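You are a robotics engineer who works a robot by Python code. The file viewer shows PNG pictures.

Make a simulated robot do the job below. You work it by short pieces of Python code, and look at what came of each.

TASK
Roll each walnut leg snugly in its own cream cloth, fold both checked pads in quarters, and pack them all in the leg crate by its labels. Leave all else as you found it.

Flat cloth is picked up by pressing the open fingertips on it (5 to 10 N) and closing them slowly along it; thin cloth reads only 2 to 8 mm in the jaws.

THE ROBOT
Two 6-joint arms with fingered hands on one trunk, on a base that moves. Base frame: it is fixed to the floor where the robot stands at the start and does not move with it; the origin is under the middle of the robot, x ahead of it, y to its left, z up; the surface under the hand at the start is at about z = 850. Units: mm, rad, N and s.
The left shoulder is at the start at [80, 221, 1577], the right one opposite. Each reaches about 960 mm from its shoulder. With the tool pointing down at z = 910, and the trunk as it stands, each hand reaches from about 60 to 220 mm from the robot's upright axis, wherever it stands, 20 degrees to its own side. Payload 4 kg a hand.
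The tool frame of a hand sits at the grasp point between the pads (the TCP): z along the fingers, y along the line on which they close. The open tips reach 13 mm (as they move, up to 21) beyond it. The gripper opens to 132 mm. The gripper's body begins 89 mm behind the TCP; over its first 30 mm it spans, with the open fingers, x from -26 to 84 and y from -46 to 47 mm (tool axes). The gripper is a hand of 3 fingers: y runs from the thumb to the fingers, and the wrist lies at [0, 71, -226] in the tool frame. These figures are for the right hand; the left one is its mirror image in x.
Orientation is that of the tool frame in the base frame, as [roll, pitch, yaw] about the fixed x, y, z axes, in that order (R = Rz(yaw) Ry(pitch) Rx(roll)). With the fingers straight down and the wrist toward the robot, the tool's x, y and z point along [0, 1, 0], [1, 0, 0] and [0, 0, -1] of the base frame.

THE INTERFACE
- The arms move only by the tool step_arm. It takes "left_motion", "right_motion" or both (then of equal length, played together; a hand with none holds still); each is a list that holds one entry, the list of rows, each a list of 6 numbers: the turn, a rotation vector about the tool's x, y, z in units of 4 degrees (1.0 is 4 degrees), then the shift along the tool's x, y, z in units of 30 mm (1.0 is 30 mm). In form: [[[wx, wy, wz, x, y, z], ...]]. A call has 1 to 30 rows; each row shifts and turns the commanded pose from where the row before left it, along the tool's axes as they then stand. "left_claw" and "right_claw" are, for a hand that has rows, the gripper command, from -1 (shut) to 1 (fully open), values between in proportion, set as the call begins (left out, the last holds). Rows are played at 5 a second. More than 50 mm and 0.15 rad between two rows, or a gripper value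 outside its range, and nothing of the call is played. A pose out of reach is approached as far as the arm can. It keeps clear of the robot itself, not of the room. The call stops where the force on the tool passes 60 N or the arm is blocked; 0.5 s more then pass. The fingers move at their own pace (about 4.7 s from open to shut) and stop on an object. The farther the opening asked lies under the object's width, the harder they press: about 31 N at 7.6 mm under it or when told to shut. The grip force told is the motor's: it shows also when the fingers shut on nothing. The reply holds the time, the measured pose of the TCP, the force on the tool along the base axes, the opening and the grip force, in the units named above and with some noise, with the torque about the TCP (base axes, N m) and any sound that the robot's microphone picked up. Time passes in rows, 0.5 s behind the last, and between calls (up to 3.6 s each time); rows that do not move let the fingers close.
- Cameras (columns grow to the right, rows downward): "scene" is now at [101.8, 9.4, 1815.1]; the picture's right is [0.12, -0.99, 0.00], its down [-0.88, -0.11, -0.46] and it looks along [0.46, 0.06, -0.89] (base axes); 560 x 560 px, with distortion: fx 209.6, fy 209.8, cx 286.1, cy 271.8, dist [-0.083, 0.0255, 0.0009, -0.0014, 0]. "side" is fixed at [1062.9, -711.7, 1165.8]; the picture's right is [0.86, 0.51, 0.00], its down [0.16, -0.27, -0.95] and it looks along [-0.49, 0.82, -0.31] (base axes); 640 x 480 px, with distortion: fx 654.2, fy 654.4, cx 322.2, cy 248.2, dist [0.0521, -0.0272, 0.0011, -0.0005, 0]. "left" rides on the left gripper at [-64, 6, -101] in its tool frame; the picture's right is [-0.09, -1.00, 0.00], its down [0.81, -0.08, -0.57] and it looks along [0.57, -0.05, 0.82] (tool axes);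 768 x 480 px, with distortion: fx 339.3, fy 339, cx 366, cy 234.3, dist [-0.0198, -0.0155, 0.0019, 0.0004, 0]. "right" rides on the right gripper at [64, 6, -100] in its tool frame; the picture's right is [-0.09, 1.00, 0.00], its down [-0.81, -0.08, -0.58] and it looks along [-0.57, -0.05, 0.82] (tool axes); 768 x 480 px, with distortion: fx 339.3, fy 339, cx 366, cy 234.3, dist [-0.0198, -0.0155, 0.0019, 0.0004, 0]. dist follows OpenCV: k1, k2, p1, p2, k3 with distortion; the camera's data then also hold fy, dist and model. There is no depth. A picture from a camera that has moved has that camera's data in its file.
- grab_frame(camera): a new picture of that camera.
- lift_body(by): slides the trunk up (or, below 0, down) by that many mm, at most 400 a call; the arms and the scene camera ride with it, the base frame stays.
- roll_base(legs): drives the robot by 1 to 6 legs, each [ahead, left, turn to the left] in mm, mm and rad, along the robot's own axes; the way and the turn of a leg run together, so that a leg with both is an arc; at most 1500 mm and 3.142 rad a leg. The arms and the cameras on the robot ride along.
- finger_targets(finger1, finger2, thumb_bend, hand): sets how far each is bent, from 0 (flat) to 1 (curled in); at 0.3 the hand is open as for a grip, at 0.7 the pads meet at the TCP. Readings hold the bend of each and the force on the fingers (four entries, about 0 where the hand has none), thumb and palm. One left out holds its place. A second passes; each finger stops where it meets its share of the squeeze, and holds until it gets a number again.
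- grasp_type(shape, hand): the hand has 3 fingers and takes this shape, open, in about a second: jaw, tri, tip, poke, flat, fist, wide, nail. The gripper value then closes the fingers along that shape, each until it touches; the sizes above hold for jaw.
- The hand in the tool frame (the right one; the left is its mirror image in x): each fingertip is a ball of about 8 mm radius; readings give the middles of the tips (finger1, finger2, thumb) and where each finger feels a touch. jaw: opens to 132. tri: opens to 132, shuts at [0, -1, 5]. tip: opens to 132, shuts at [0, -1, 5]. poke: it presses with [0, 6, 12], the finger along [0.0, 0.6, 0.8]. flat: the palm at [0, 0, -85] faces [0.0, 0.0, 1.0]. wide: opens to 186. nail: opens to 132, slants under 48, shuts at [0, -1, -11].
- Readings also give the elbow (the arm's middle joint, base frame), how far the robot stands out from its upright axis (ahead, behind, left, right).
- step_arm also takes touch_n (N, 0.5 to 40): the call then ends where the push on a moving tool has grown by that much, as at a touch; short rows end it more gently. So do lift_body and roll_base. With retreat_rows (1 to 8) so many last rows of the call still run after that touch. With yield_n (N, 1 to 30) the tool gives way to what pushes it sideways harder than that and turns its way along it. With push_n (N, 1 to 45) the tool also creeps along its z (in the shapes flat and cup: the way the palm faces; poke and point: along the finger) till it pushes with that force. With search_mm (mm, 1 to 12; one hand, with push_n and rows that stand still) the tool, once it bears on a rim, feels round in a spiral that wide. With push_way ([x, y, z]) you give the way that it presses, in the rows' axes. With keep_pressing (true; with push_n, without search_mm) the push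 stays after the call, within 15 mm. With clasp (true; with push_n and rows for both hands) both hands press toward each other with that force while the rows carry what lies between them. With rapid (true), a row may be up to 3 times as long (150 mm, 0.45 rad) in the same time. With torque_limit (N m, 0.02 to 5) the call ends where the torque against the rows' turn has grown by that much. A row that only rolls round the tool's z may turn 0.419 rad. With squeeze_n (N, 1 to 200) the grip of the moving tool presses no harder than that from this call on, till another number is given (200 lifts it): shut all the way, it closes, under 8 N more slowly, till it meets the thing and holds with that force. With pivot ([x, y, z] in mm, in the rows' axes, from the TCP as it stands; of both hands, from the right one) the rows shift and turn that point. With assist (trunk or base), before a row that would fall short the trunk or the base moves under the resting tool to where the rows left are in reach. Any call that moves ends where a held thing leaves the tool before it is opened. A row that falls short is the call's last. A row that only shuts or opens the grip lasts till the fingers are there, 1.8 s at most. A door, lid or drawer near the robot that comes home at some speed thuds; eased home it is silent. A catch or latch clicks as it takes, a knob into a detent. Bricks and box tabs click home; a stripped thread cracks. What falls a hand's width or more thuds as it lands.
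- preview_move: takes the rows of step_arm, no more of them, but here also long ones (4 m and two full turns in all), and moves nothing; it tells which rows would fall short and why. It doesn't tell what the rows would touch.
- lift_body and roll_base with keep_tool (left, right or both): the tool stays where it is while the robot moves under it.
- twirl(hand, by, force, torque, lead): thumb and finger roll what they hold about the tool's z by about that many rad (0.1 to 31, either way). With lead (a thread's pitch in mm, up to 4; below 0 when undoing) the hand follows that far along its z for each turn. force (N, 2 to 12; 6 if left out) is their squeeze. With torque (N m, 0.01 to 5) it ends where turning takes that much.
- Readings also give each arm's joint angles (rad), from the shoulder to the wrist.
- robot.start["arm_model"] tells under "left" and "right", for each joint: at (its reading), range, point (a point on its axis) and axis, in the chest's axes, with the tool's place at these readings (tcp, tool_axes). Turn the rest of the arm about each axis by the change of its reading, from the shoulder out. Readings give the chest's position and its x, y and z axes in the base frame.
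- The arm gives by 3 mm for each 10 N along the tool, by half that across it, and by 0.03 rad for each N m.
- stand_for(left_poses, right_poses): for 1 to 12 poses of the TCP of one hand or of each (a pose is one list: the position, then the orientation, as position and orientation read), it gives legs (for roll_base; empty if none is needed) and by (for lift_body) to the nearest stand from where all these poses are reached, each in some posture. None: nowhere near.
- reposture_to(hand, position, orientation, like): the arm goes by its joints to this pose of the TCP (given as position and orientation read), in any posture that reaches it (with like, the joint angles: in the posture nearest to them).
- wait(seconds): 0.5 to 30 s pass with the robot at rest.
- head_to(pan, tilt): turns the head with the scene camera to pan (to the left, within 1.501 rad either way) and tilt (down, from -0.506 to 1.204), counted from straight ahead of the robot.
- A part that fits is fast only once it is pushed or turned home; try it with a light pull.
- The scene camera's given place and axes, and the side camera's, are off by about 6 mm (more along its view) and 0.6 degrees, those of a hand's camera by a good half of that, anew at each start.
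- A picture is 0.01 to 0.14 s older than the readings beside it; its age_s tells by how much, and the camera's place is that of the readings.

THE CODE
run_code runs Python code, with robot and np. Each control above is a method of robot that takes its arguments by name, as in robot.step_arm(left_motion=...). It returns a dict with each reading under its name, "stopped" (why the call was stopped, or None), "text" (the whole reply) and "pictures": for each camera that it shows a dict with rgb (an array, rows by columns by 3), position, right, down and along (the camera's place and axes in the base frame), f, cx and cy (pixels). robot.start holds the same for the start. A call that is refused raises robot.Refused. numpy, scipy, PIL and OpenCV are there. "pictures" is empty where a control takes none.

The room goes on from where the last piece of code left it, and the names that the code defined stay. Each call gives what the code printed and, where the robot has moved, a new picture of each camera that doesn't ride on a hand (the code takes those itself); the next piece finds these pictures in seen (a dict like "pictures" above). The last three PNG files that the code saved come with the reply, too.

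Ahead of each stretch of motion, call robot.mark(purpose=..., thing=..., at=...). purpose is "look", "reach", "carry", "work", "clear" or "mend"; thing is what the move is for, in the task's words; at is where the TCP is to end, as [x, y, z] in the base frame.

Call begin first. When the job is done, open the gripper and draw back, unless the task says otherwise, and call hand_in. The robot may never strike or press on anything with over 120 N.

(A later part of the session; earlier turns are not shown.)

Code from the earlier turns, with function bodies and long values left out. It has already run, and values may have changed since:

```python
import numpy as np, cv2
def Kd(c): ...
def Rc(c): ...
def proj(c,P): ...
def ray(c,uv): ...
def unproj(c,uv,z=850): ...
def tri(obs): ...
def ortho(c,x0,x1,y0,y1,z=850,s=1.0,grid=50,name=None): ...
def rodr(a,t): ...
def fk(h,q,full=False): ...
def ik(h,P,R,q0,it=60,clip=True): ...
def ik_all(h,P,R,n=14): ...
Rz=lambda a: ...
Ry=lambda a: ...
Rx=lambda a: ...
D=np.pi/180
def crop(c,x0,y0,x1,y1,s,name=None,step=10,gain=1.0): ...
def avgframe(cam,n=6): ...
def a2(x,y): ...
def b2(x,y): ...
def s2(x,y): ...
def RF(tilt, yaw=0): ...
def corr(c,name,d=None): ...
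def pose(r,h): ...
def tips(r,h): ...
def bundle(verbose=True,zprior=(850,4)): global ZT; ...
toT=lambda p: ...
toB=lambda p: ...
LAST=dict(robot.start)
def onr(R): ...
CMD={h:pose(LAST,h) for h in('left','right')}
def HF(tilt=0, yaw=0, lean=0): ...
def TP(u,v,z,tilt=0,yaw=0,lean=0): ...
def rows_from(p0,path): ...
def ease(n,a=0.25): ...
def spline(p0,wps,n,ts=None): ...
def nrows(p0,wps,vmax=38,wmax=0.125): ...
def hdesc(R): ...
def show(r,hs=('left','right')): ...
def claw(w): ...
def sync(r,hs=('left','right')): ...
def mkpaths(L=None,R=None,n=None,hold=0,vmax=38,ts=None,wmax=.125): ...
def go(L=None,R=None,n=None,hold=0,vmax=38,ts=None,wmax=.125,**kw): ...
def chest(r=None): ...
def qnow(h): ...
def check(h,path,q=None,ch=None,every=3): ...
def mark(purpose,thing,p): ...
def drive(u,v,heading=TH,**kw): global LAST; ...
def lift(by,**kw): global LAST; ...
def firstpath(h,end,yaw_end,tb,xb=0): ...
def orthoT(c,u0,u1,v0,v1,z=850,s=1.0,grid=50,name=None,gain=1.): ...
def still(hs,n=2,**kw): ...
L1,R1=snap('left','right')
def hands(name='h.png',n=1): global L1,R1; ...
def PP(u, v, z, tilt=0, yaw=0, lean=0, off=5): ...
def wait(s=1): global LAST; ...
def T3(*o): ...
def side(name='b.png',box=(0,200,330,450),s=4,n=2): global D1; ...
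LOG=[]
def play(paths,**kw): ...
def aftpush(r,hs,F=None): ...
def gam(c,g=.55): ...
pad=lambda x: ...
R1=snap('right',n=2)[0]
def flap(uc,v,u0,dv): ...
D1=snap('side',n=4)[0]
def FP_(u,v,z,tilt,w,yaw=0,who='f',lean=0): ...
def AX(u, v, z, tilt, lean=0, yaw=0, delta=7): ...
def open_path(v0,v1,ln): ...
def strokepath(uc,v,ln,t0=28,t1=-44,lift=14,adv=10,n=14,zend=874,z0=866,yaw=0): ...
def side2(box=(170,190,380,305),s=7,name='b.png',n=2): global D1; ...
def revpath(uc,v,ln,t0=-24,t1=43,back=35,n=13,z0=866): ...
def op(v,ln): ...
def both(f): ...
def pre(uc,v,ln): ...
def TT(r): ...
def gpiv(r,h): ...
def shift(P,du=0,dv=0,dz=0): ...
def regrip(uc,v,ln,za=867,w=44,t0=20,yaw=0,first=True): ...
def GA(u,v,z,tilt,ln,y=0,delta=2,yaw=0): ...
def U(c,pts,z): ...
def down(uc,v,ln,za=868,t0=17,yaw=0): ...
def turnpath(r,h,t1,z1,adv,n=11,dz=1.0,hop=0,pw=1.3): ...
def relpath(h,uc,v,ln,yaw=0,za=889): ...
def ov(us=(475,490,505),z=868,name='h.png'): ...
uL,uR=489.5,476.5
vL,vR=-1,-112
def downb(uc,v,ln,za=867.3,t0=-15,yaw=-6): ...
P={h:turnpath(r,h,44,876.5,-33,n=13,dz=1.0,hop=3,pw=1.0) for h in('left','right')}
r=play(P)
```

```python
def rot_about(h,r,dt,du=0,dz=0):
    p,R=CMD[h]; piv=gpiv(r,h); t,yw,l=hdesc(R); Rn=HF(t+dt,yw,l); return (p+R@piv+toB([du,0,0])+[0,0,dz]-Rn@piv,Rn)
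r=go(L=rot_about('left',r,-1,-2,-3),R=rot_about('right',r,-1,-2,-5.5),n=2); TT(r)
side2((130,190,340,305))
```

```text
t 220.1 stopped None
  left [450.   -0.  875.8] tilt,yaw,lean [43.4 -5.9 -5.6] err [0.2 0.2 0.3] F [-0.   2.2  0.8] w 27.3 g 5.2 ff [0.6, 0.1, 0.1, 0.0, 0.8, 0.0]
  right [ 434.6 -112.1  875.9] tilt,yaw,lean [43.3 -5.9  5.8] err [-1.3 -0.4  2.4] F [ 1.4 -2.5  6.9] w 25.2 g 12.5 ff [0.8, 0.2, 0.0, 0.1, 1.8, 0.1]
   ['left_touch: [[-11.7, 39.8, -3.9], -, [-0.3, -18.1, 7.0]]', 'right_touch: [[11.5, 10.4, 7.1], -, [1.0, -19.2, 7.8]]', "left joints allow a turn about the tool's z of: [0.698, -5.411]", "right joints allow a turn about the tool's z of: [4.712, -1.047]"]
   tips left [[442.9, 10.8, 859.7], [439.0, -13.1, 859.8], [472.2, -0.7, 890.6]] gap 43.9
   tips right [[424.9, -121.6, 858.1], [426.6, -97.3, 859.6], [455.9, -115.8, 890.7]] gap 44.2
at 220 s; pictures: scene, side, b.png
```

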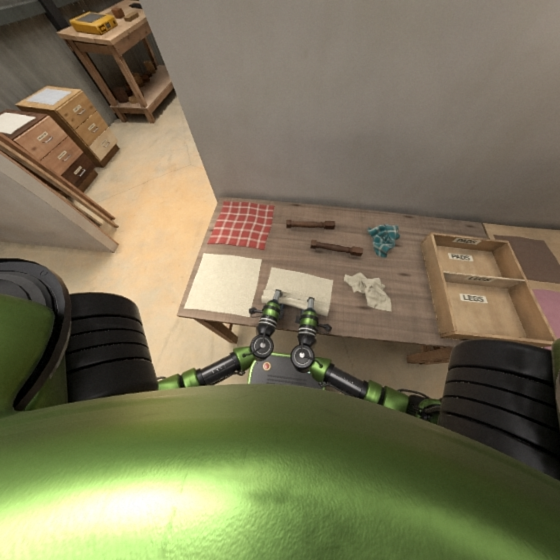

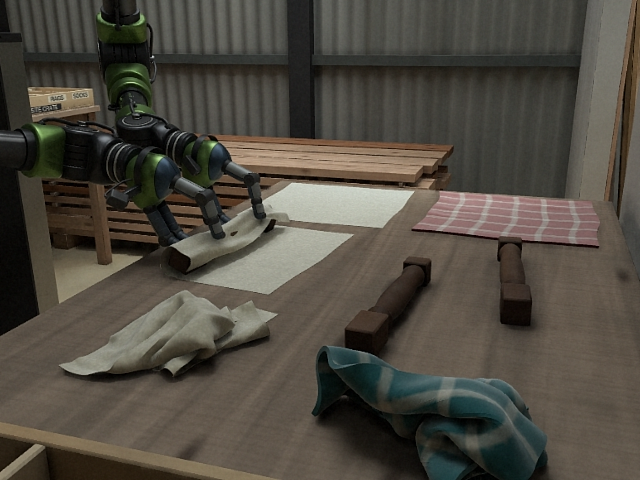

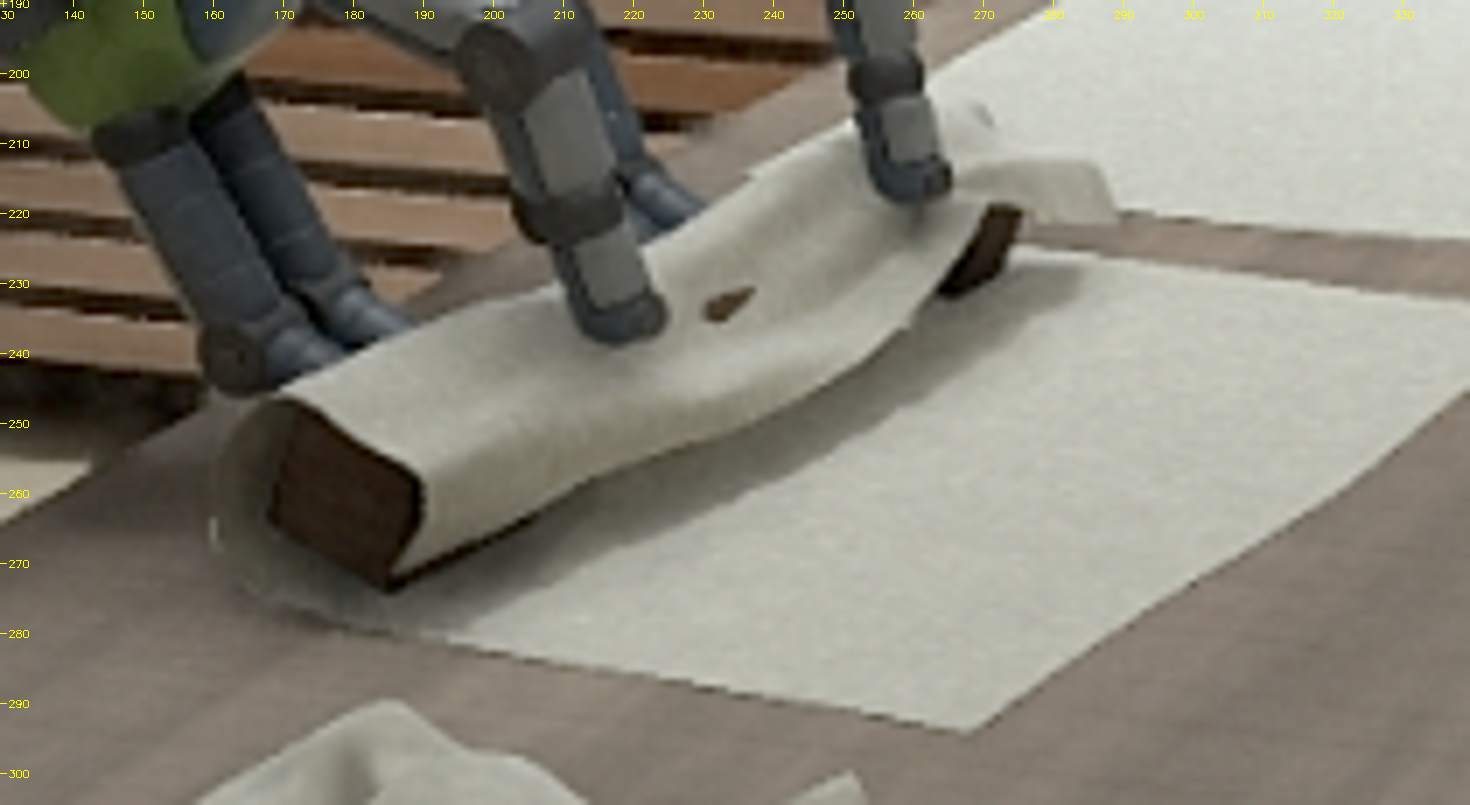

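```python
yw=-7
def toHem(h,uh,v,ln):
    return [shift(CMD[h],-5,0,4),shift(CMD[h],-14,0,10),shift(CMD[h],-18,0,30),TP(uh-90,(v+toT(CMD[h][0])[1])/2,925,22,yw,ln/2),TP(uh-36,v,900,3,yw,0)]
WL=toHem('left',604,5,-6); WR=toHem('right',584,-160,6)
mark('reach','far hem of the cream cloth',WR[-1])
P=mkpaths(WL,WR,n=16,ts=None)
for h in P: check(h,P[h],every=20)
print([toT(p[0]).round(0).tolist() for p in P['left']])
```

```text
left 0 [-0.92 -0.57  1.9  -1.63 -0.8  -1.25]  dq 0.02
left 15 [-0.39 -0.04  1.86 -0.21 -1.11 -2.84]  dq 0.02
right 0 [-1.17 -0.45  1.83 -1.51 -1.24 -1.31]  dq 0.01
right 15 [-0.4  -0.09  1.91 -0.38 -1.18 -2.59]  dq 0.02
[[447.0, -0.0, 878.0], [439.0, -0.0, 883.0], [434.0, -0.0, 893.0], [432.0, -0.0, 907.0], [439.0, 0.0, 913.0], [453.0, 0.0, 918.0], [472.0, 1.0, 921.0], [491.0, 2.0, 924.0], [508.0, 2.0, 925.0], [521.0, 3.0, 925.0], [533.0, 3.0, 922.0], [544.0, 4.0, 918.0], [554.0, 4.0, 912.0], [561.0, 5.0, 906.0], [566.0, 5.0, 902.0], [568.0, 5.0, 900.0]]
at 220 s; pictures: none, as the robot has not moved
```

```python
def toHem(h,uh,v,ln):
    return [shift(CMD[h],-5,0,4),shift(CMD[h],-13,0,11),shift(CMD[h],-17,0,40),TP(uh-105,(v+toT(CMD[h][0])[1])/2,937,24,yw,ln/2),TP(uh-36,v,900,3,yw,0)]
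WL=toHem('left',604,5,-6); WR=toHem('right',584,-160,6)
r=go(L=WL,R=WR,n=17,lw=35,rw=35); TT(r)
hands(); side2((130,190,370,305),6)
```

```text
t 224.1 stopped None
  left [569.    5.4 899.2] tilt,yaw,lean [ 3.2 -6.7  0.4] err [ 1.   0.4 -0.8] F [-0.2 -0.7 -0.2] w 35.6 g 0.0 ff [0.0, 0.0, 0.0, 0.0, 0.0, 0.0]
  right [ 547.4 -160.9  900.1] tilt,yaw,lean [ 2.8 -7.   0. ] err [-0.6 -0.9  0.1] F [ 0.5 -0.3  0.5] w 35.6 g 0.2 ff [0.0, 0.0, 0.0, 0.1, 0.0, 0.0]
   ["left joints allow a turn about the tool's z of: [0.0, -1.571]", "right joints allow a turn about the tool's z of: [1.396, -0.175]"]
   tips left [[544.5, 20.1, 893.0], [542.9, -4.3, 893.3], [595.3, 2.4, 896.3]] gap 52.0
   tips right [[521.7, -170.2, 894.3], [523.6, -146.2, 893.3], [574.2, -164.1, 897.4]] gap 52.0
at 224 s; pictures: scene, side, h.png, b.png
```

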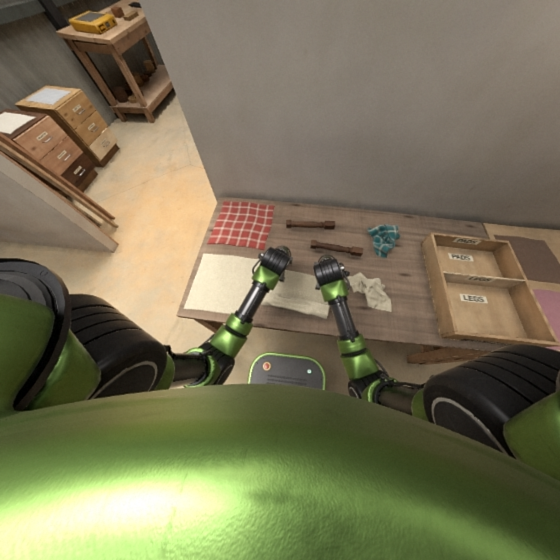

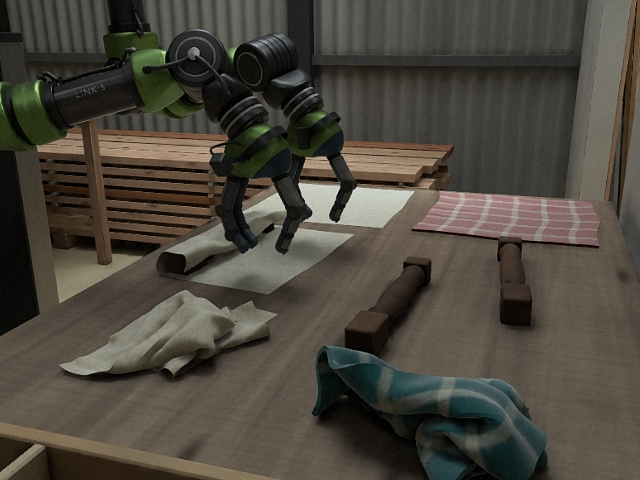

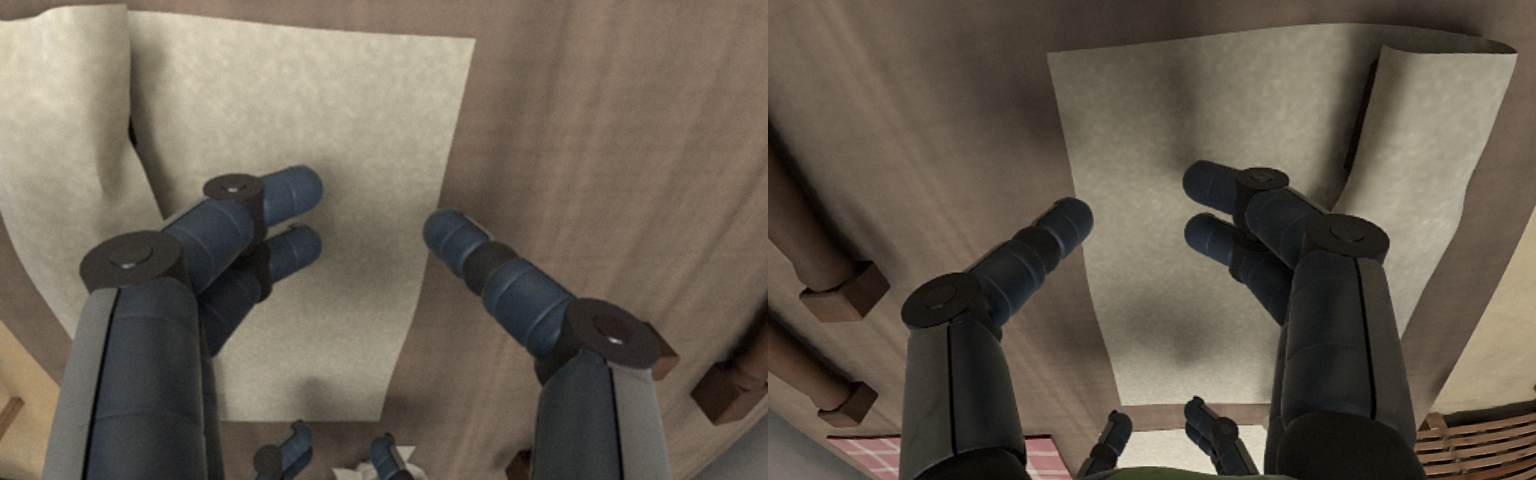

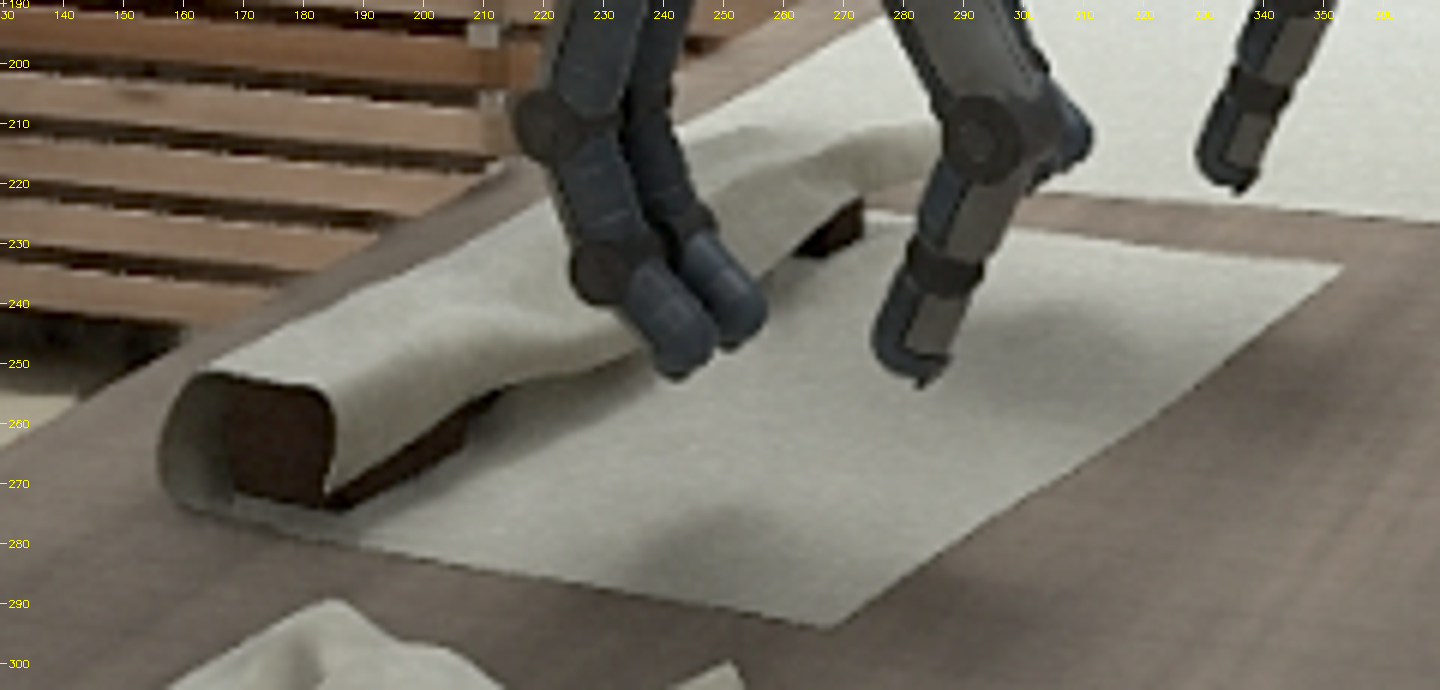

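```python
print('L hem',U(L1,[(475,39),(457,130),(440,195),(415,300),(380,420)],851))
print('R hem',U(R1,[(1047-768,54),(1060-768,120),(1076-768,190),(1090-768,290),(1120-768,405)],851))
print('leg',U(D1,[(168.5,271.5),(185,274.5),(273.5,229)],852), U(R1,[(1378-768,60),(1347-768,170)],853))
print('rear',U(R1,[(1516-768,54),(1460-768,220)],868),U(L1,[(0,200),(70,335)],868))
```

```text
L hem [[612.8, 59.0, 851.0], [610.3, 23.9, 851.0], [606.2, -7.9, 851.0], [598.4, -79.3, 851.0], [577.8, -220.5, 851.0]]
R hem [[576.3, -218.6, 851.0], [580.2, -191.0, 851.0], [584.2, -154.3, 851.0], [598.2, -82.5, 851.0], [613.2, 60.3, 851.0]]
leg [[414.3, -184.9, 852.0], [441.9, -189.1, 852.0], [475.7, 46.2, 852.0]] [[443.6, -189.5, 853.0], [450.4, -141.1, 853.0]]
rear [[398.4, -188.1, 868.0], [401.0, -112.9, 868.0]] [[416.2, 9.7, 868.0], [404.1, -74.7, 868.0]]
at 224 s; pictures: none, as the robot has not moved
```

```python
for r_ in LOG:
    if 135<r_['clock']<159:
        print(r_['clock'],*[ (h[0],toT(pose(r_,h)[0]).round(1).tolist(),hdesc(pose(r_,h)[1]).round(0).tolist(),r_[h+'_gripper_width'],r_[h+'_grip_force'],toT(r_[h+'_wrist_force']).round(1).tolist()) for h in('left','right')], [l[:150] for l in r_['text'].split('\n') if 'push' in l or 'crept' in l])
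```

```text
137.8 ('l', [526.3, -59.1, 875.4], [-0.0, -0.0, -0.0], 24.2, 15.9, [-0.2, 0.0, -1.2]) ('r', [436.2, -212.8, 943.0], [0.0, -9.0, 0.0], 32.2, 0.1, [-0.6, -0.8, 0.1]) []
139.0 ('l', [525.9, -68.6, 870.8], [0.0, 1.0, -0.0], 24.2, 16.1, [-0.5, -0.2, -1.7]) ('r', [436.3, -213.0, 943.0], [0.0, -9.0, 0.0], 32.2, 0.0, [-0.3, -0.8, 0.1]) []
141.1 ('l', [525.2, -68.6, 871.2], [0.0, 1.0, -0.0], 42.4, 0.1, [-0.1, -0.2, 0.1]) ('r', [436.5, -213.0, 942.9], [0.0, -9.0, 0.0], 32.2, 0.1, [-0.6, -0.6, 0.1]) []
144.9 ('l', [406.9, 24.4, 871.3], [0.0, 0.0, -0.0], 36.9, 0.1, [-0.3, 0.1, 0.3]) ('r', [407.6, -147.8, 871.1], [-0.0, -0.0, -0.0], 34.3, 0.2, [0.5, -0.2, 0.8]) []
145.7 ('l', [410.6, 24.8, 865.4], [0.0, 0.0, -0.0], 36.9, 0.1, [-0.2, 0.2, -0.1]) ('r', [407.7, -148.4, 865.4], [0.0, -0.0, 0.0], 34.3, 0.0, [0.0, -0.3, 1.7]) []
147.0 ('l', [410.2, 24.7, 864.8], [0.0, 0.0, -0.0], 36.1, 0.2, [-0.1, 1.3, 8.4]) ('r', [407.2, -148.3, 864.7], [0.0, -0.0, 0.0], 38.0, 0.0, [0.7, -1.1, 4.6]) []
151.5 ('l', [410.6, 20.3, 865.1], [0.0, 0.0, -0.0], 0.0, 5.9, [0.5, 1.7, 5.1]) ('r', [407.7, -144.6, 865.8], [0.0, -0.0, 0.0], 0.0, 6.4, [1.7, -1.5, 5.6]) []
154.6 ('l', [541.1, 19.8, 902.2], [-20.0, 0.0, -0.0], 0.0, 6.0, [0.3, -1.0, 0.6]) ('r', [540.7, -142.6, 903.5], [-20.0, 0.0, 0.0], 0.0, 6.1, [-0.3, 0.1, 0.2]) []
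156.6 ('l', [541.0, 19.8, 902.6], [-20.0, 0.0, -0.0], 18.5, 0.0, [0.8, -1.0, 0.9]) ('r', [540.7, -142.4, 903.4], [-20.0, 0.0, 0.0], 20.3, 0.1, [0.2, 0.1, -0.2]) []
at 224 s; pictures: none, as the robot has not moved
```

```python
def LF(u0,v0,yaw):  # local frame: a ahead, b left
    c,s=np.cos(yaw*D),np.sin(yaw*D)
    return lambda a,b:(u0+a*c-b*s, v0+a*s+b*c)
def press_close(hs,ease_in=None,F=5.5,sq=6,n=6):
    r=still(hs,3,push_n=F); aftpush(r,hs,F)
    P={}
    for h in hs:
        d=toB(list(ease_in[h])+[0]) if ease_in and h in ease_in else np.zeros(3)
        P[h]=[(CMD[h][0]+d*min(1,(i+1)/(n-1)),CMD[h][1]) for i in range(n)]
    kw={('lw' if h=='left' else 'rw'):0 for h in hs}
    r=play(P,push_n=F,squeeze_n=sq,**kw); aftpush(r,hs,F); TT(r); return r
yw=-8
PL,PR=TP(574.5,6,865.3,0,yw),TP(550.3,-158.4,865.3,0,yw)
mark('reach','far hem of the cream cloth',PR)
r=go(L=PL,R=PR,n=5,hold=1); TT(r)
mark('work','pinch the far hem of the cream cloth',PR)
r=press_close(['left','right'],{'left':(-0.6,-4),'right':(0.6,4)})
hands(); side2((130,190,370,305),6)
```

```text
t 225.7 stopped None
  left [575.5   6.4 864.9] tilt,yaw,lean [ 0.1 -7.8  0.3] err [ 1.   0.4 -0.4] F [-0.4 -0.1  2.1] w 35.9 g 0.1 ff [0.0, 0.1, 0.1, 0.0, 0.0, 0.0]
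  right [ 549.6 -159.6  865.5] tilt,yaw,lean [-0.3 -7.7 -0.2] err [-0.7 -1.2  0.2] F [0.6 0.1 0.9] w 35.6 g 0.1 ff [0.0, 0.0, 0.0, 0.1, 0.0, 0.0]
   ["left joints allow a turn about the tool's z of: [0.0, -1.745]", "right joints allow a turn about the tool's z of: [1.396, -0.349]"]
   tips left [[551.0, 21.6, 860.1], [548.9, -2.8, 860.4], [601.5, 2.9, 860.5]] gap 52.0
   tips right [[523.6, -168.5, 861.1], [525.7, -144.6, 860.0], [576.3, -163.1, 861.3]] gap 52.0
t 226.6 stopped None
  left [575.7   6.3 865.1] tilt,yaw,lean [ 0.2 -7.8  0.3] err [ 1.2  0.3 -0.2] F [-1.1  1.2  6.7] w 34.3 g 0.0 ff [0.1, 0.0, 0.0, 0.1, 0.1, 0.0]
  right [ 549.8 -159.4  864.9] tilt,yaw,lean [-0.  -7.8 -0.2] err [-0.5 -1.  -0.4] F [ 1.  -0.3  5.5] w 35.9 g 0.1 ff [0.0, 0.1, 0.0, 0.0, 0.1, 0.1]
   ['left_mean force: [-0.78, 0.21, 4.58]', 'right_mean force: [0.78, -0.06, 3.63]', "left joints allow a turn about the tool's z of: [0.0, -1.745]", "right joints allow a turn about the tool's z of: [1.396, -0.349]"]
t 230.2 stopped None
  left [575.3   3.  866.1] tilt,yaw,lean [ 0.3 -7.8  0.2] err [0.3 0.7 2.6] F [0.5 0.6 5.3] w 0.0 g 5.7 ff [0.0, 0.1, 0.0, 0.1, 0.1, 0.0]
  right [ 550.5 -156.1  865.5] tilt,yaw,lean [-0.2 -7.9 -0.4] err [ 0.2 -0.7  2.2] F [ 0.3 -2.2  5.7] w 0.0 g 6.1 ff [0.1, 0.0, 0.0, 0.1, 0.0, 0.1]
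   ["left joints allow a turn about the tool's z of: [0.0, -1.745]", "right joints allow a turn about the tool's z of: [1.396, -0.349]"]
   tips left [[571.9, 15.4, 860.1], [567.2, -8.4, 859.9], [581.7, 2.2, 861.1]] gap 12.2
   tips right [[545.6, -167.6, 860.2], [547.7, -143.9, 858.9], [558.7, -158.0, 860.5]] gap 12.2
at 230 s; pictures: scene, side, h.png, b.png
```

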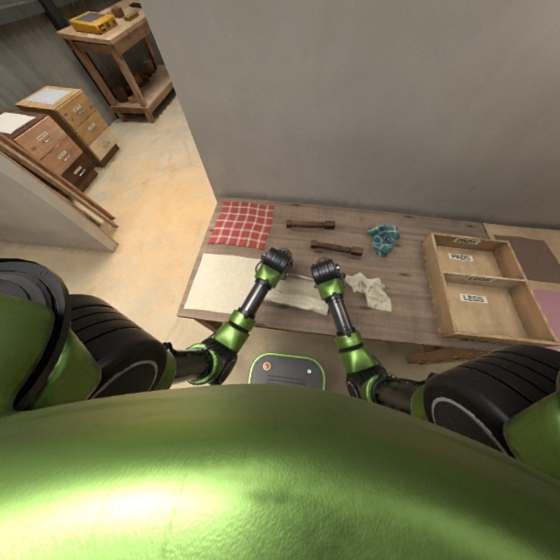

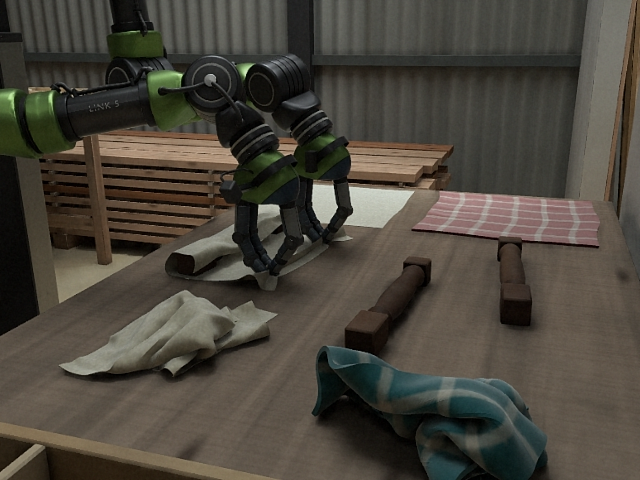

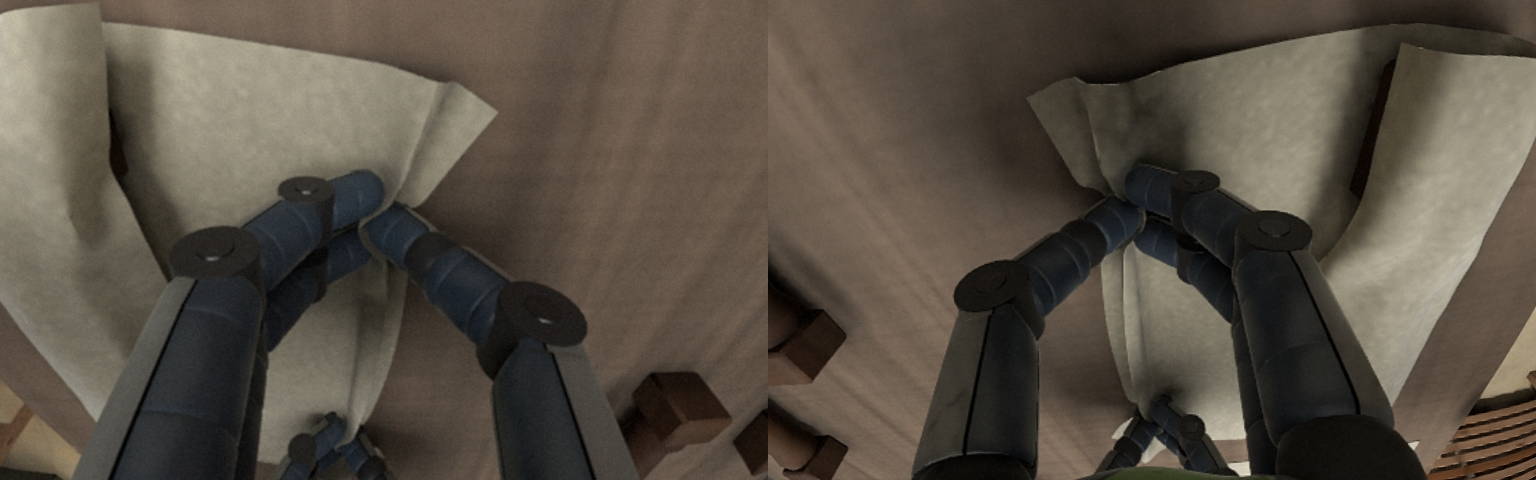

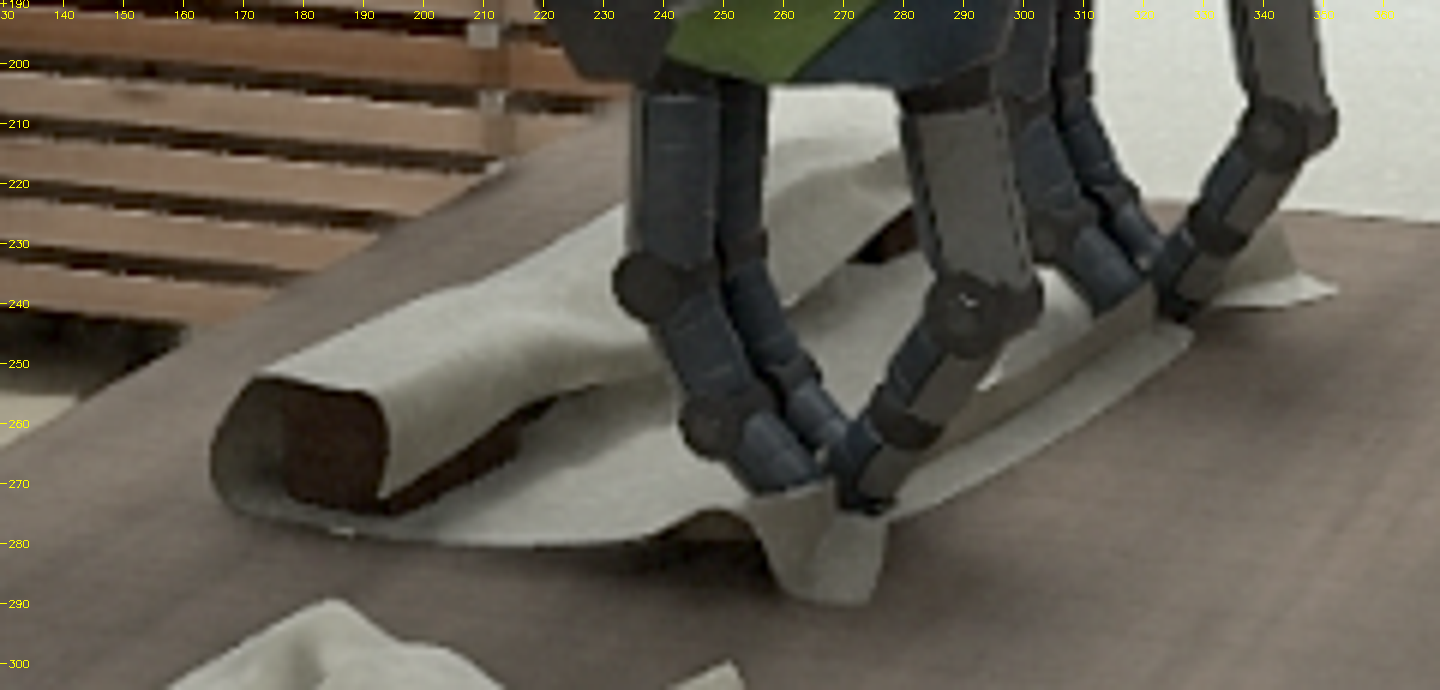

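```python
print('leg',U(D1,[(177.5,272),(194,275),(275,233)],852), U(R1,[(1392-768,62),(1352-768,192)],853),U(L1,[(126,172)],853))
F_=LF(456.5,-70,-8)
def inv(u0,v0,yaw,p):
    c,s=np.cos(yaw*D),np.sin(yaw*D); d=np.array(p[:2])-[u0,v0]; return np.array([d[0]*c+d[1]*s,-d[0]*s+d[1]*c])
for h in CMD: print(h,inv(456.5,-70,-8,toT(pose(LAST,h)[0])))
```

```text
leg [[427.2, -183.2, 852.0], [454.6, -187.4, 852.0], [486.7, 25.5, 852.0]] [[457.1, -189.1, 853.0], [465.0, -141.3, 853.0]] [[490.1, 23.2, 853.0]]
left [107.5   88.87]
right [105.08 -72.19]
at 230 s; pictures: none, as the robot has not moved
```

```python
def flap2(F_,b,a0,yaw,aend=-34,db=0,tend=30):
    pts=[(a0-3,0,874,1),(a0-22,.3,898,5),(45,.6,918,12),(5,1,917,20),(-20,1,906,26),(aend,1,895,tend)]
    return [PP(*F_(a,b+db*k),z,t,yaw) for a,k,z,t in pts]
F_=LF(459,-70,-8)
WL=flap2(F_,88.5,105,-8,db=-1); WR=flap2(F_,-72.5,102.6,-8,db=1,aend=-33)
mark('work','wrap the cream cloth over the walnut leg',WR[-1])
P=mkpaths(WL,WR,n=17)
for h in P: check(h,P[h],every=20)
r=play(P); TT(r)
hands(); side2((130,190,370,305),6)
```

```text
left 0 [-0.38  0.    1.74 -0.18 -1.06 -2.86]  dq 0.01
left 16 [-0.78 -0.6   2.12 -1.08 -0.69 -1.92]  dq 0.05
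right 0 [-0.4  -0.06  1.8  -0.37 -1.14 -2.56]  dq 0.01
right 16 [-1.08 -0.5   2.06 -1.2  -1.24 -1.69]  dq 0.03
t 234.2 stopped None
  left [434.1  20.5 898.5] tilt,yaw,lean [29.9 -8.1  0.3] err [-0.9 -1.2 -0.8] F [-0.2  0.1 -1.3] w 0.0 g 6.2 ff [0.1, 0.0, 0.0, 0.1, 0.0, 0.0]
  right [ 413.2 -135.1  900. ] tilt,yaw,lean [29.9 -8.2 -0.2] err [-0.6  0.7  0.7] F [ 0.1 -1.4  1. ] w 0.0 g 5.9 ff [0.0, 0.0, 0.0, 0.0, 0.0, 0.0]
   ["left joints allow a turn about the tool's z of: [0.349, -2.094]", "right joints allow a turn about the tool's z of: [1.222, -0.873]"]
   tips left [[434.3, 32.4, 890.8], [429.8, 8.5, 889.9], [442.0, 19.4, 897.4]] gap 12.2
   tips right [[411.0, -146.1, 893.4], [414.4, -123.4, 892.1], [422.8, -137.2, 899.9]] gap 12.6
at 234 s; pictures: scene, side, h.png, b.png
```

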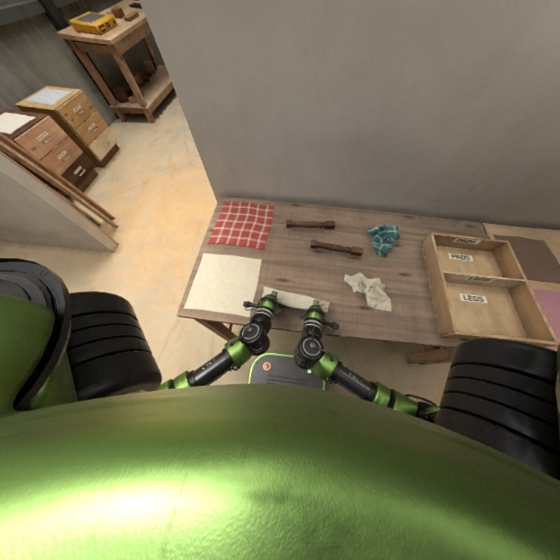

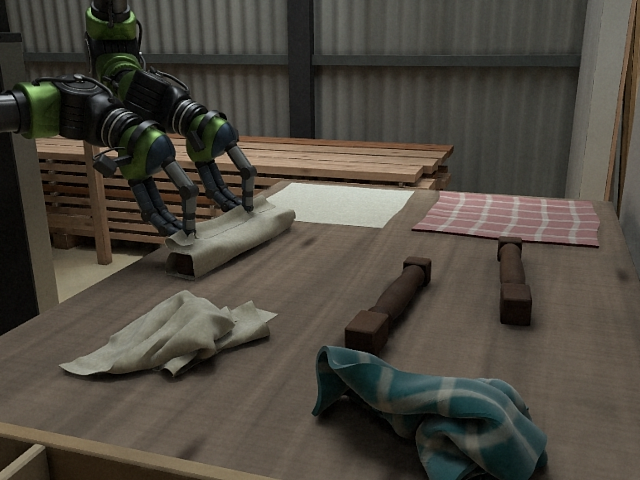

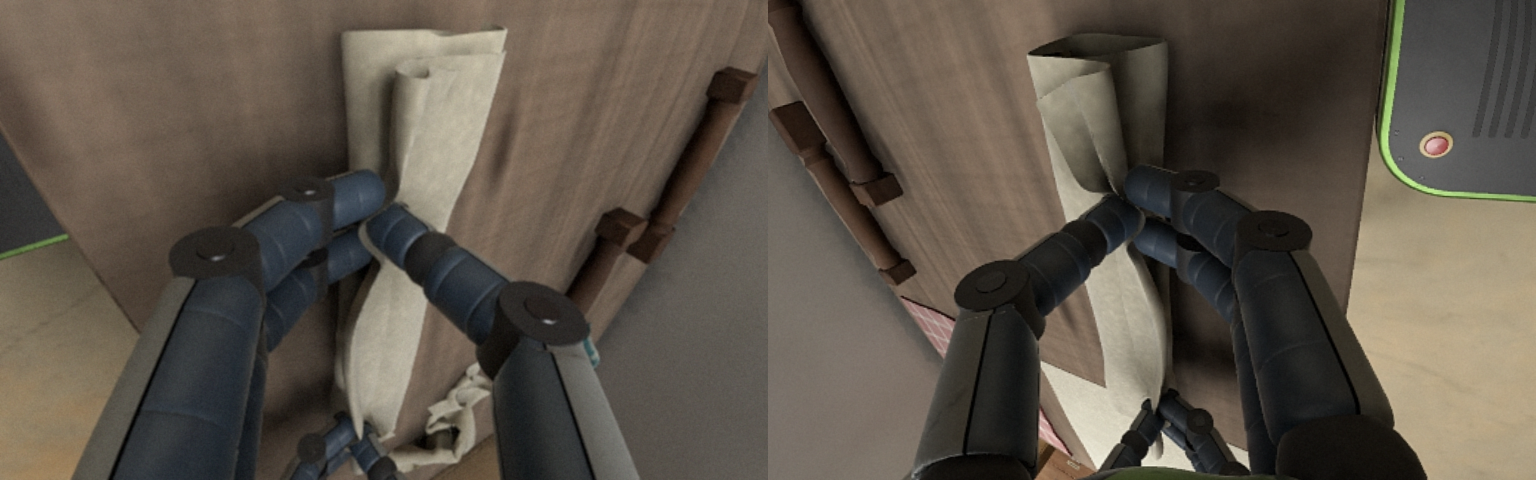

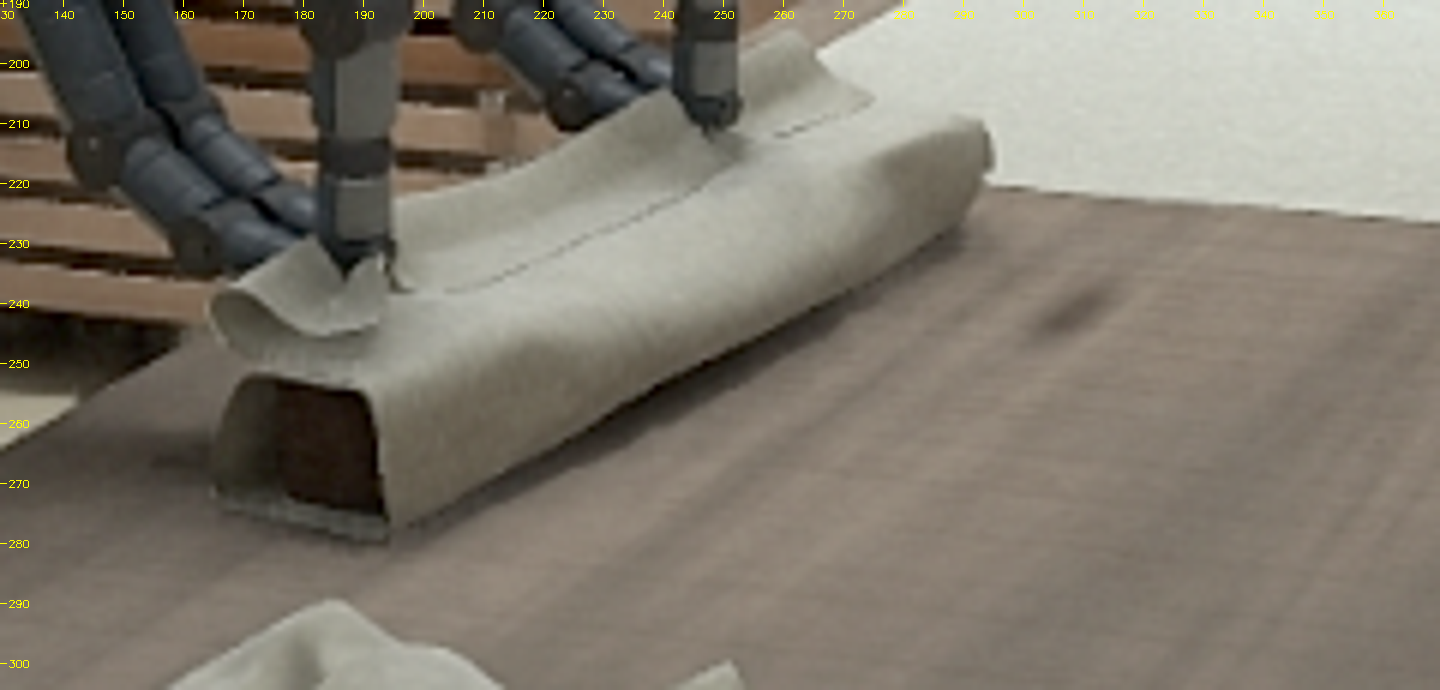

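```python
r=still(['left','right'],3,lw=24,rw=24)
hands(); side2((130,190,370,305),6)
```

```text
t 235.5 stopped None
  left [434.2  20.4 898.6] tilt,yaw,lean [29.9 -8.1  0.3] err [-0.9 -1.3 -0.7] F [-0.   0.3 -1.2] w 24.2 g 0.0 ff [0.0, 0.0, 0.1, 0.0, 0.1, 0.1]
  right [ 413.1 -135.1  899.9] tilt,yaw,lean [29.8 -8.1 -0.3] err [-0.7  0.7  0.6] F [ 0.  -1.3  1.1] w 24.4 g 0.0 ff [0.0, 0.0, 0.0, 0.0, 0.0, 0.0]
   ['left_mean force: [-0.17, 0.3, -1.33]', 'right_mean force: [0.4, -1.26, 1.03]', "left joints allow a turn about the tool's z of: [0.349, -2.094]", "right joints allow a turn about the tool's z of: [1.222, -0.873]"]
at 236 s; pictures: scene, side, h.png, b.png
```

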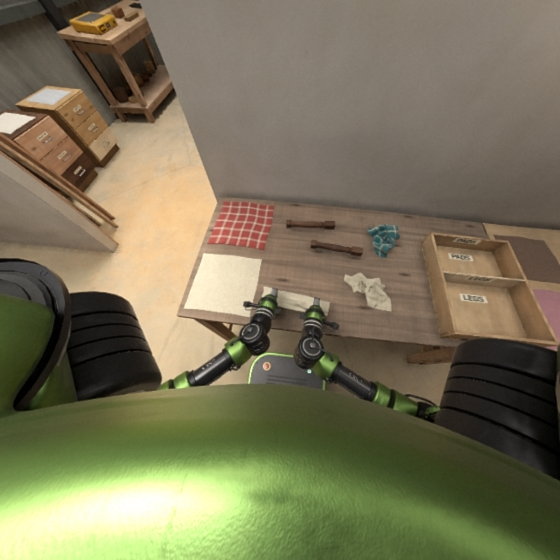

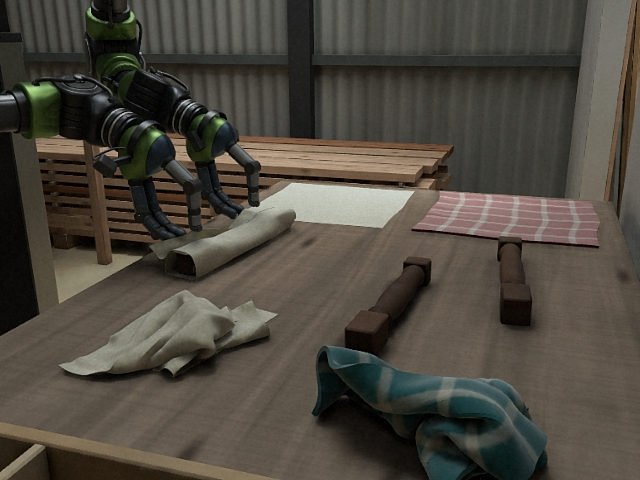

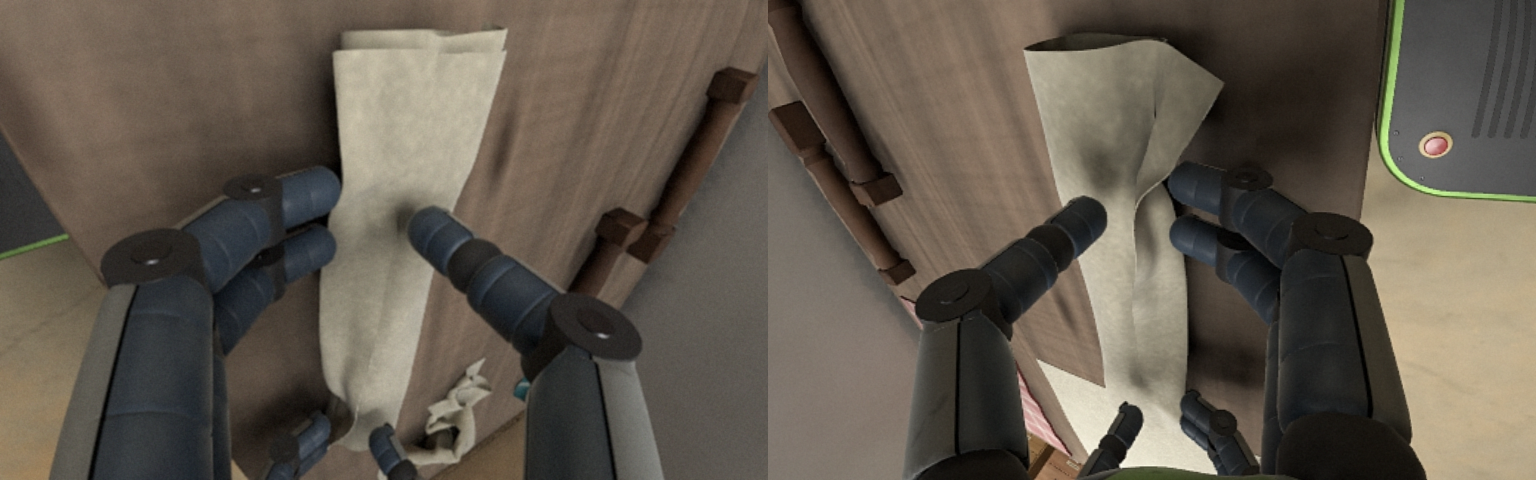

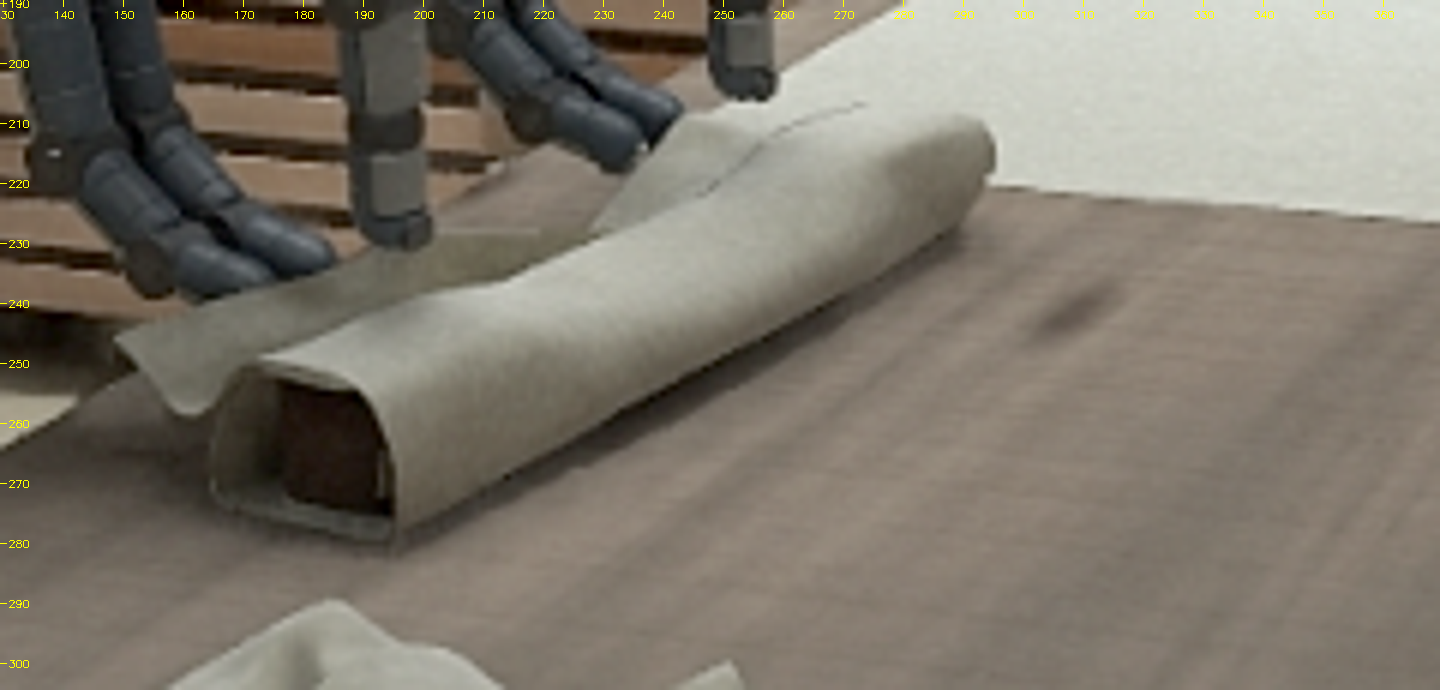

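```python
def sweep(F_,b,yaw,w=24):
    pts=[(-19,898.5,28),(-33,894.5,22),(-47,886,14),(-60,880,8),(-75,895,4)]
    return [FP_(*F_(a,b),z,t,w,yaw,who='t') for a,z,t in pts]
WL=sweep(F_,86,-8); WR=sweep(F_,-71,-8)
mark('work','smooth the hem of the cream cloth down',WR[-1])
P=mkpaths(WL,WR,n=12)
for h in P: check(h,P[h],every=20)
r=play(P); TT(r)
hands(); side2((130,190,370,305),6)
```

```text
left 0 [-0.77 -0.6   2.11 -1.06 -0.69 -1.94]  dq 0.04
left 11 [-0.68 -0.54  2.26 -0.43 -1.07 -2.51]  dq 0.02
right 0 [-1.07 -0.49  2.06 -1.18 -1.23 -1.7 ]  dq 0.03
right 11 [-0.95 -0.47  2.21 -0.68 -1.38 -2.05]  dq 0.02
t 238.9 stopped None
  left [375.6  27.2 897. ] tilt,yaw,lean [ 4.2 -7.9  0.4] err [-1.  -1.2 -1.1] F [ 0.6 -0.1 -0.6] w 24.2 g 0.1 ff [0.1, 0.0, 0.1, 0.0, 0.1, 0.1]
  right [ 354.  -126.6  898.5] tilt,yaw,lean [ 3.9 -8.  -0.2] err [-0.8  0.4  0.4] F [ 0.3 -0.7  0. ] w 24.4 g 0.0 ff [0.1, 0.1, 0.1, 0.0, 0.1, 0.0]
   ["left joints allow a turn about the tool's z of: [0.349, -1.222]", "right joints allow a turn about the tool's z of: [0.873, -0.698]"]
   tips left [[358.1, 42.4, 890.6], [355.0, 18.2, 890.7], [396.2, 24.6, 894.7]] gap 40.2
   tips right [[333.9, -135.3, 892.0], [335.6, -111.9, 892.4], [374.5, -129.4, 895.8]] gap 40.4
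at 239 s; pictures: scene, side, h.png, b.png
```

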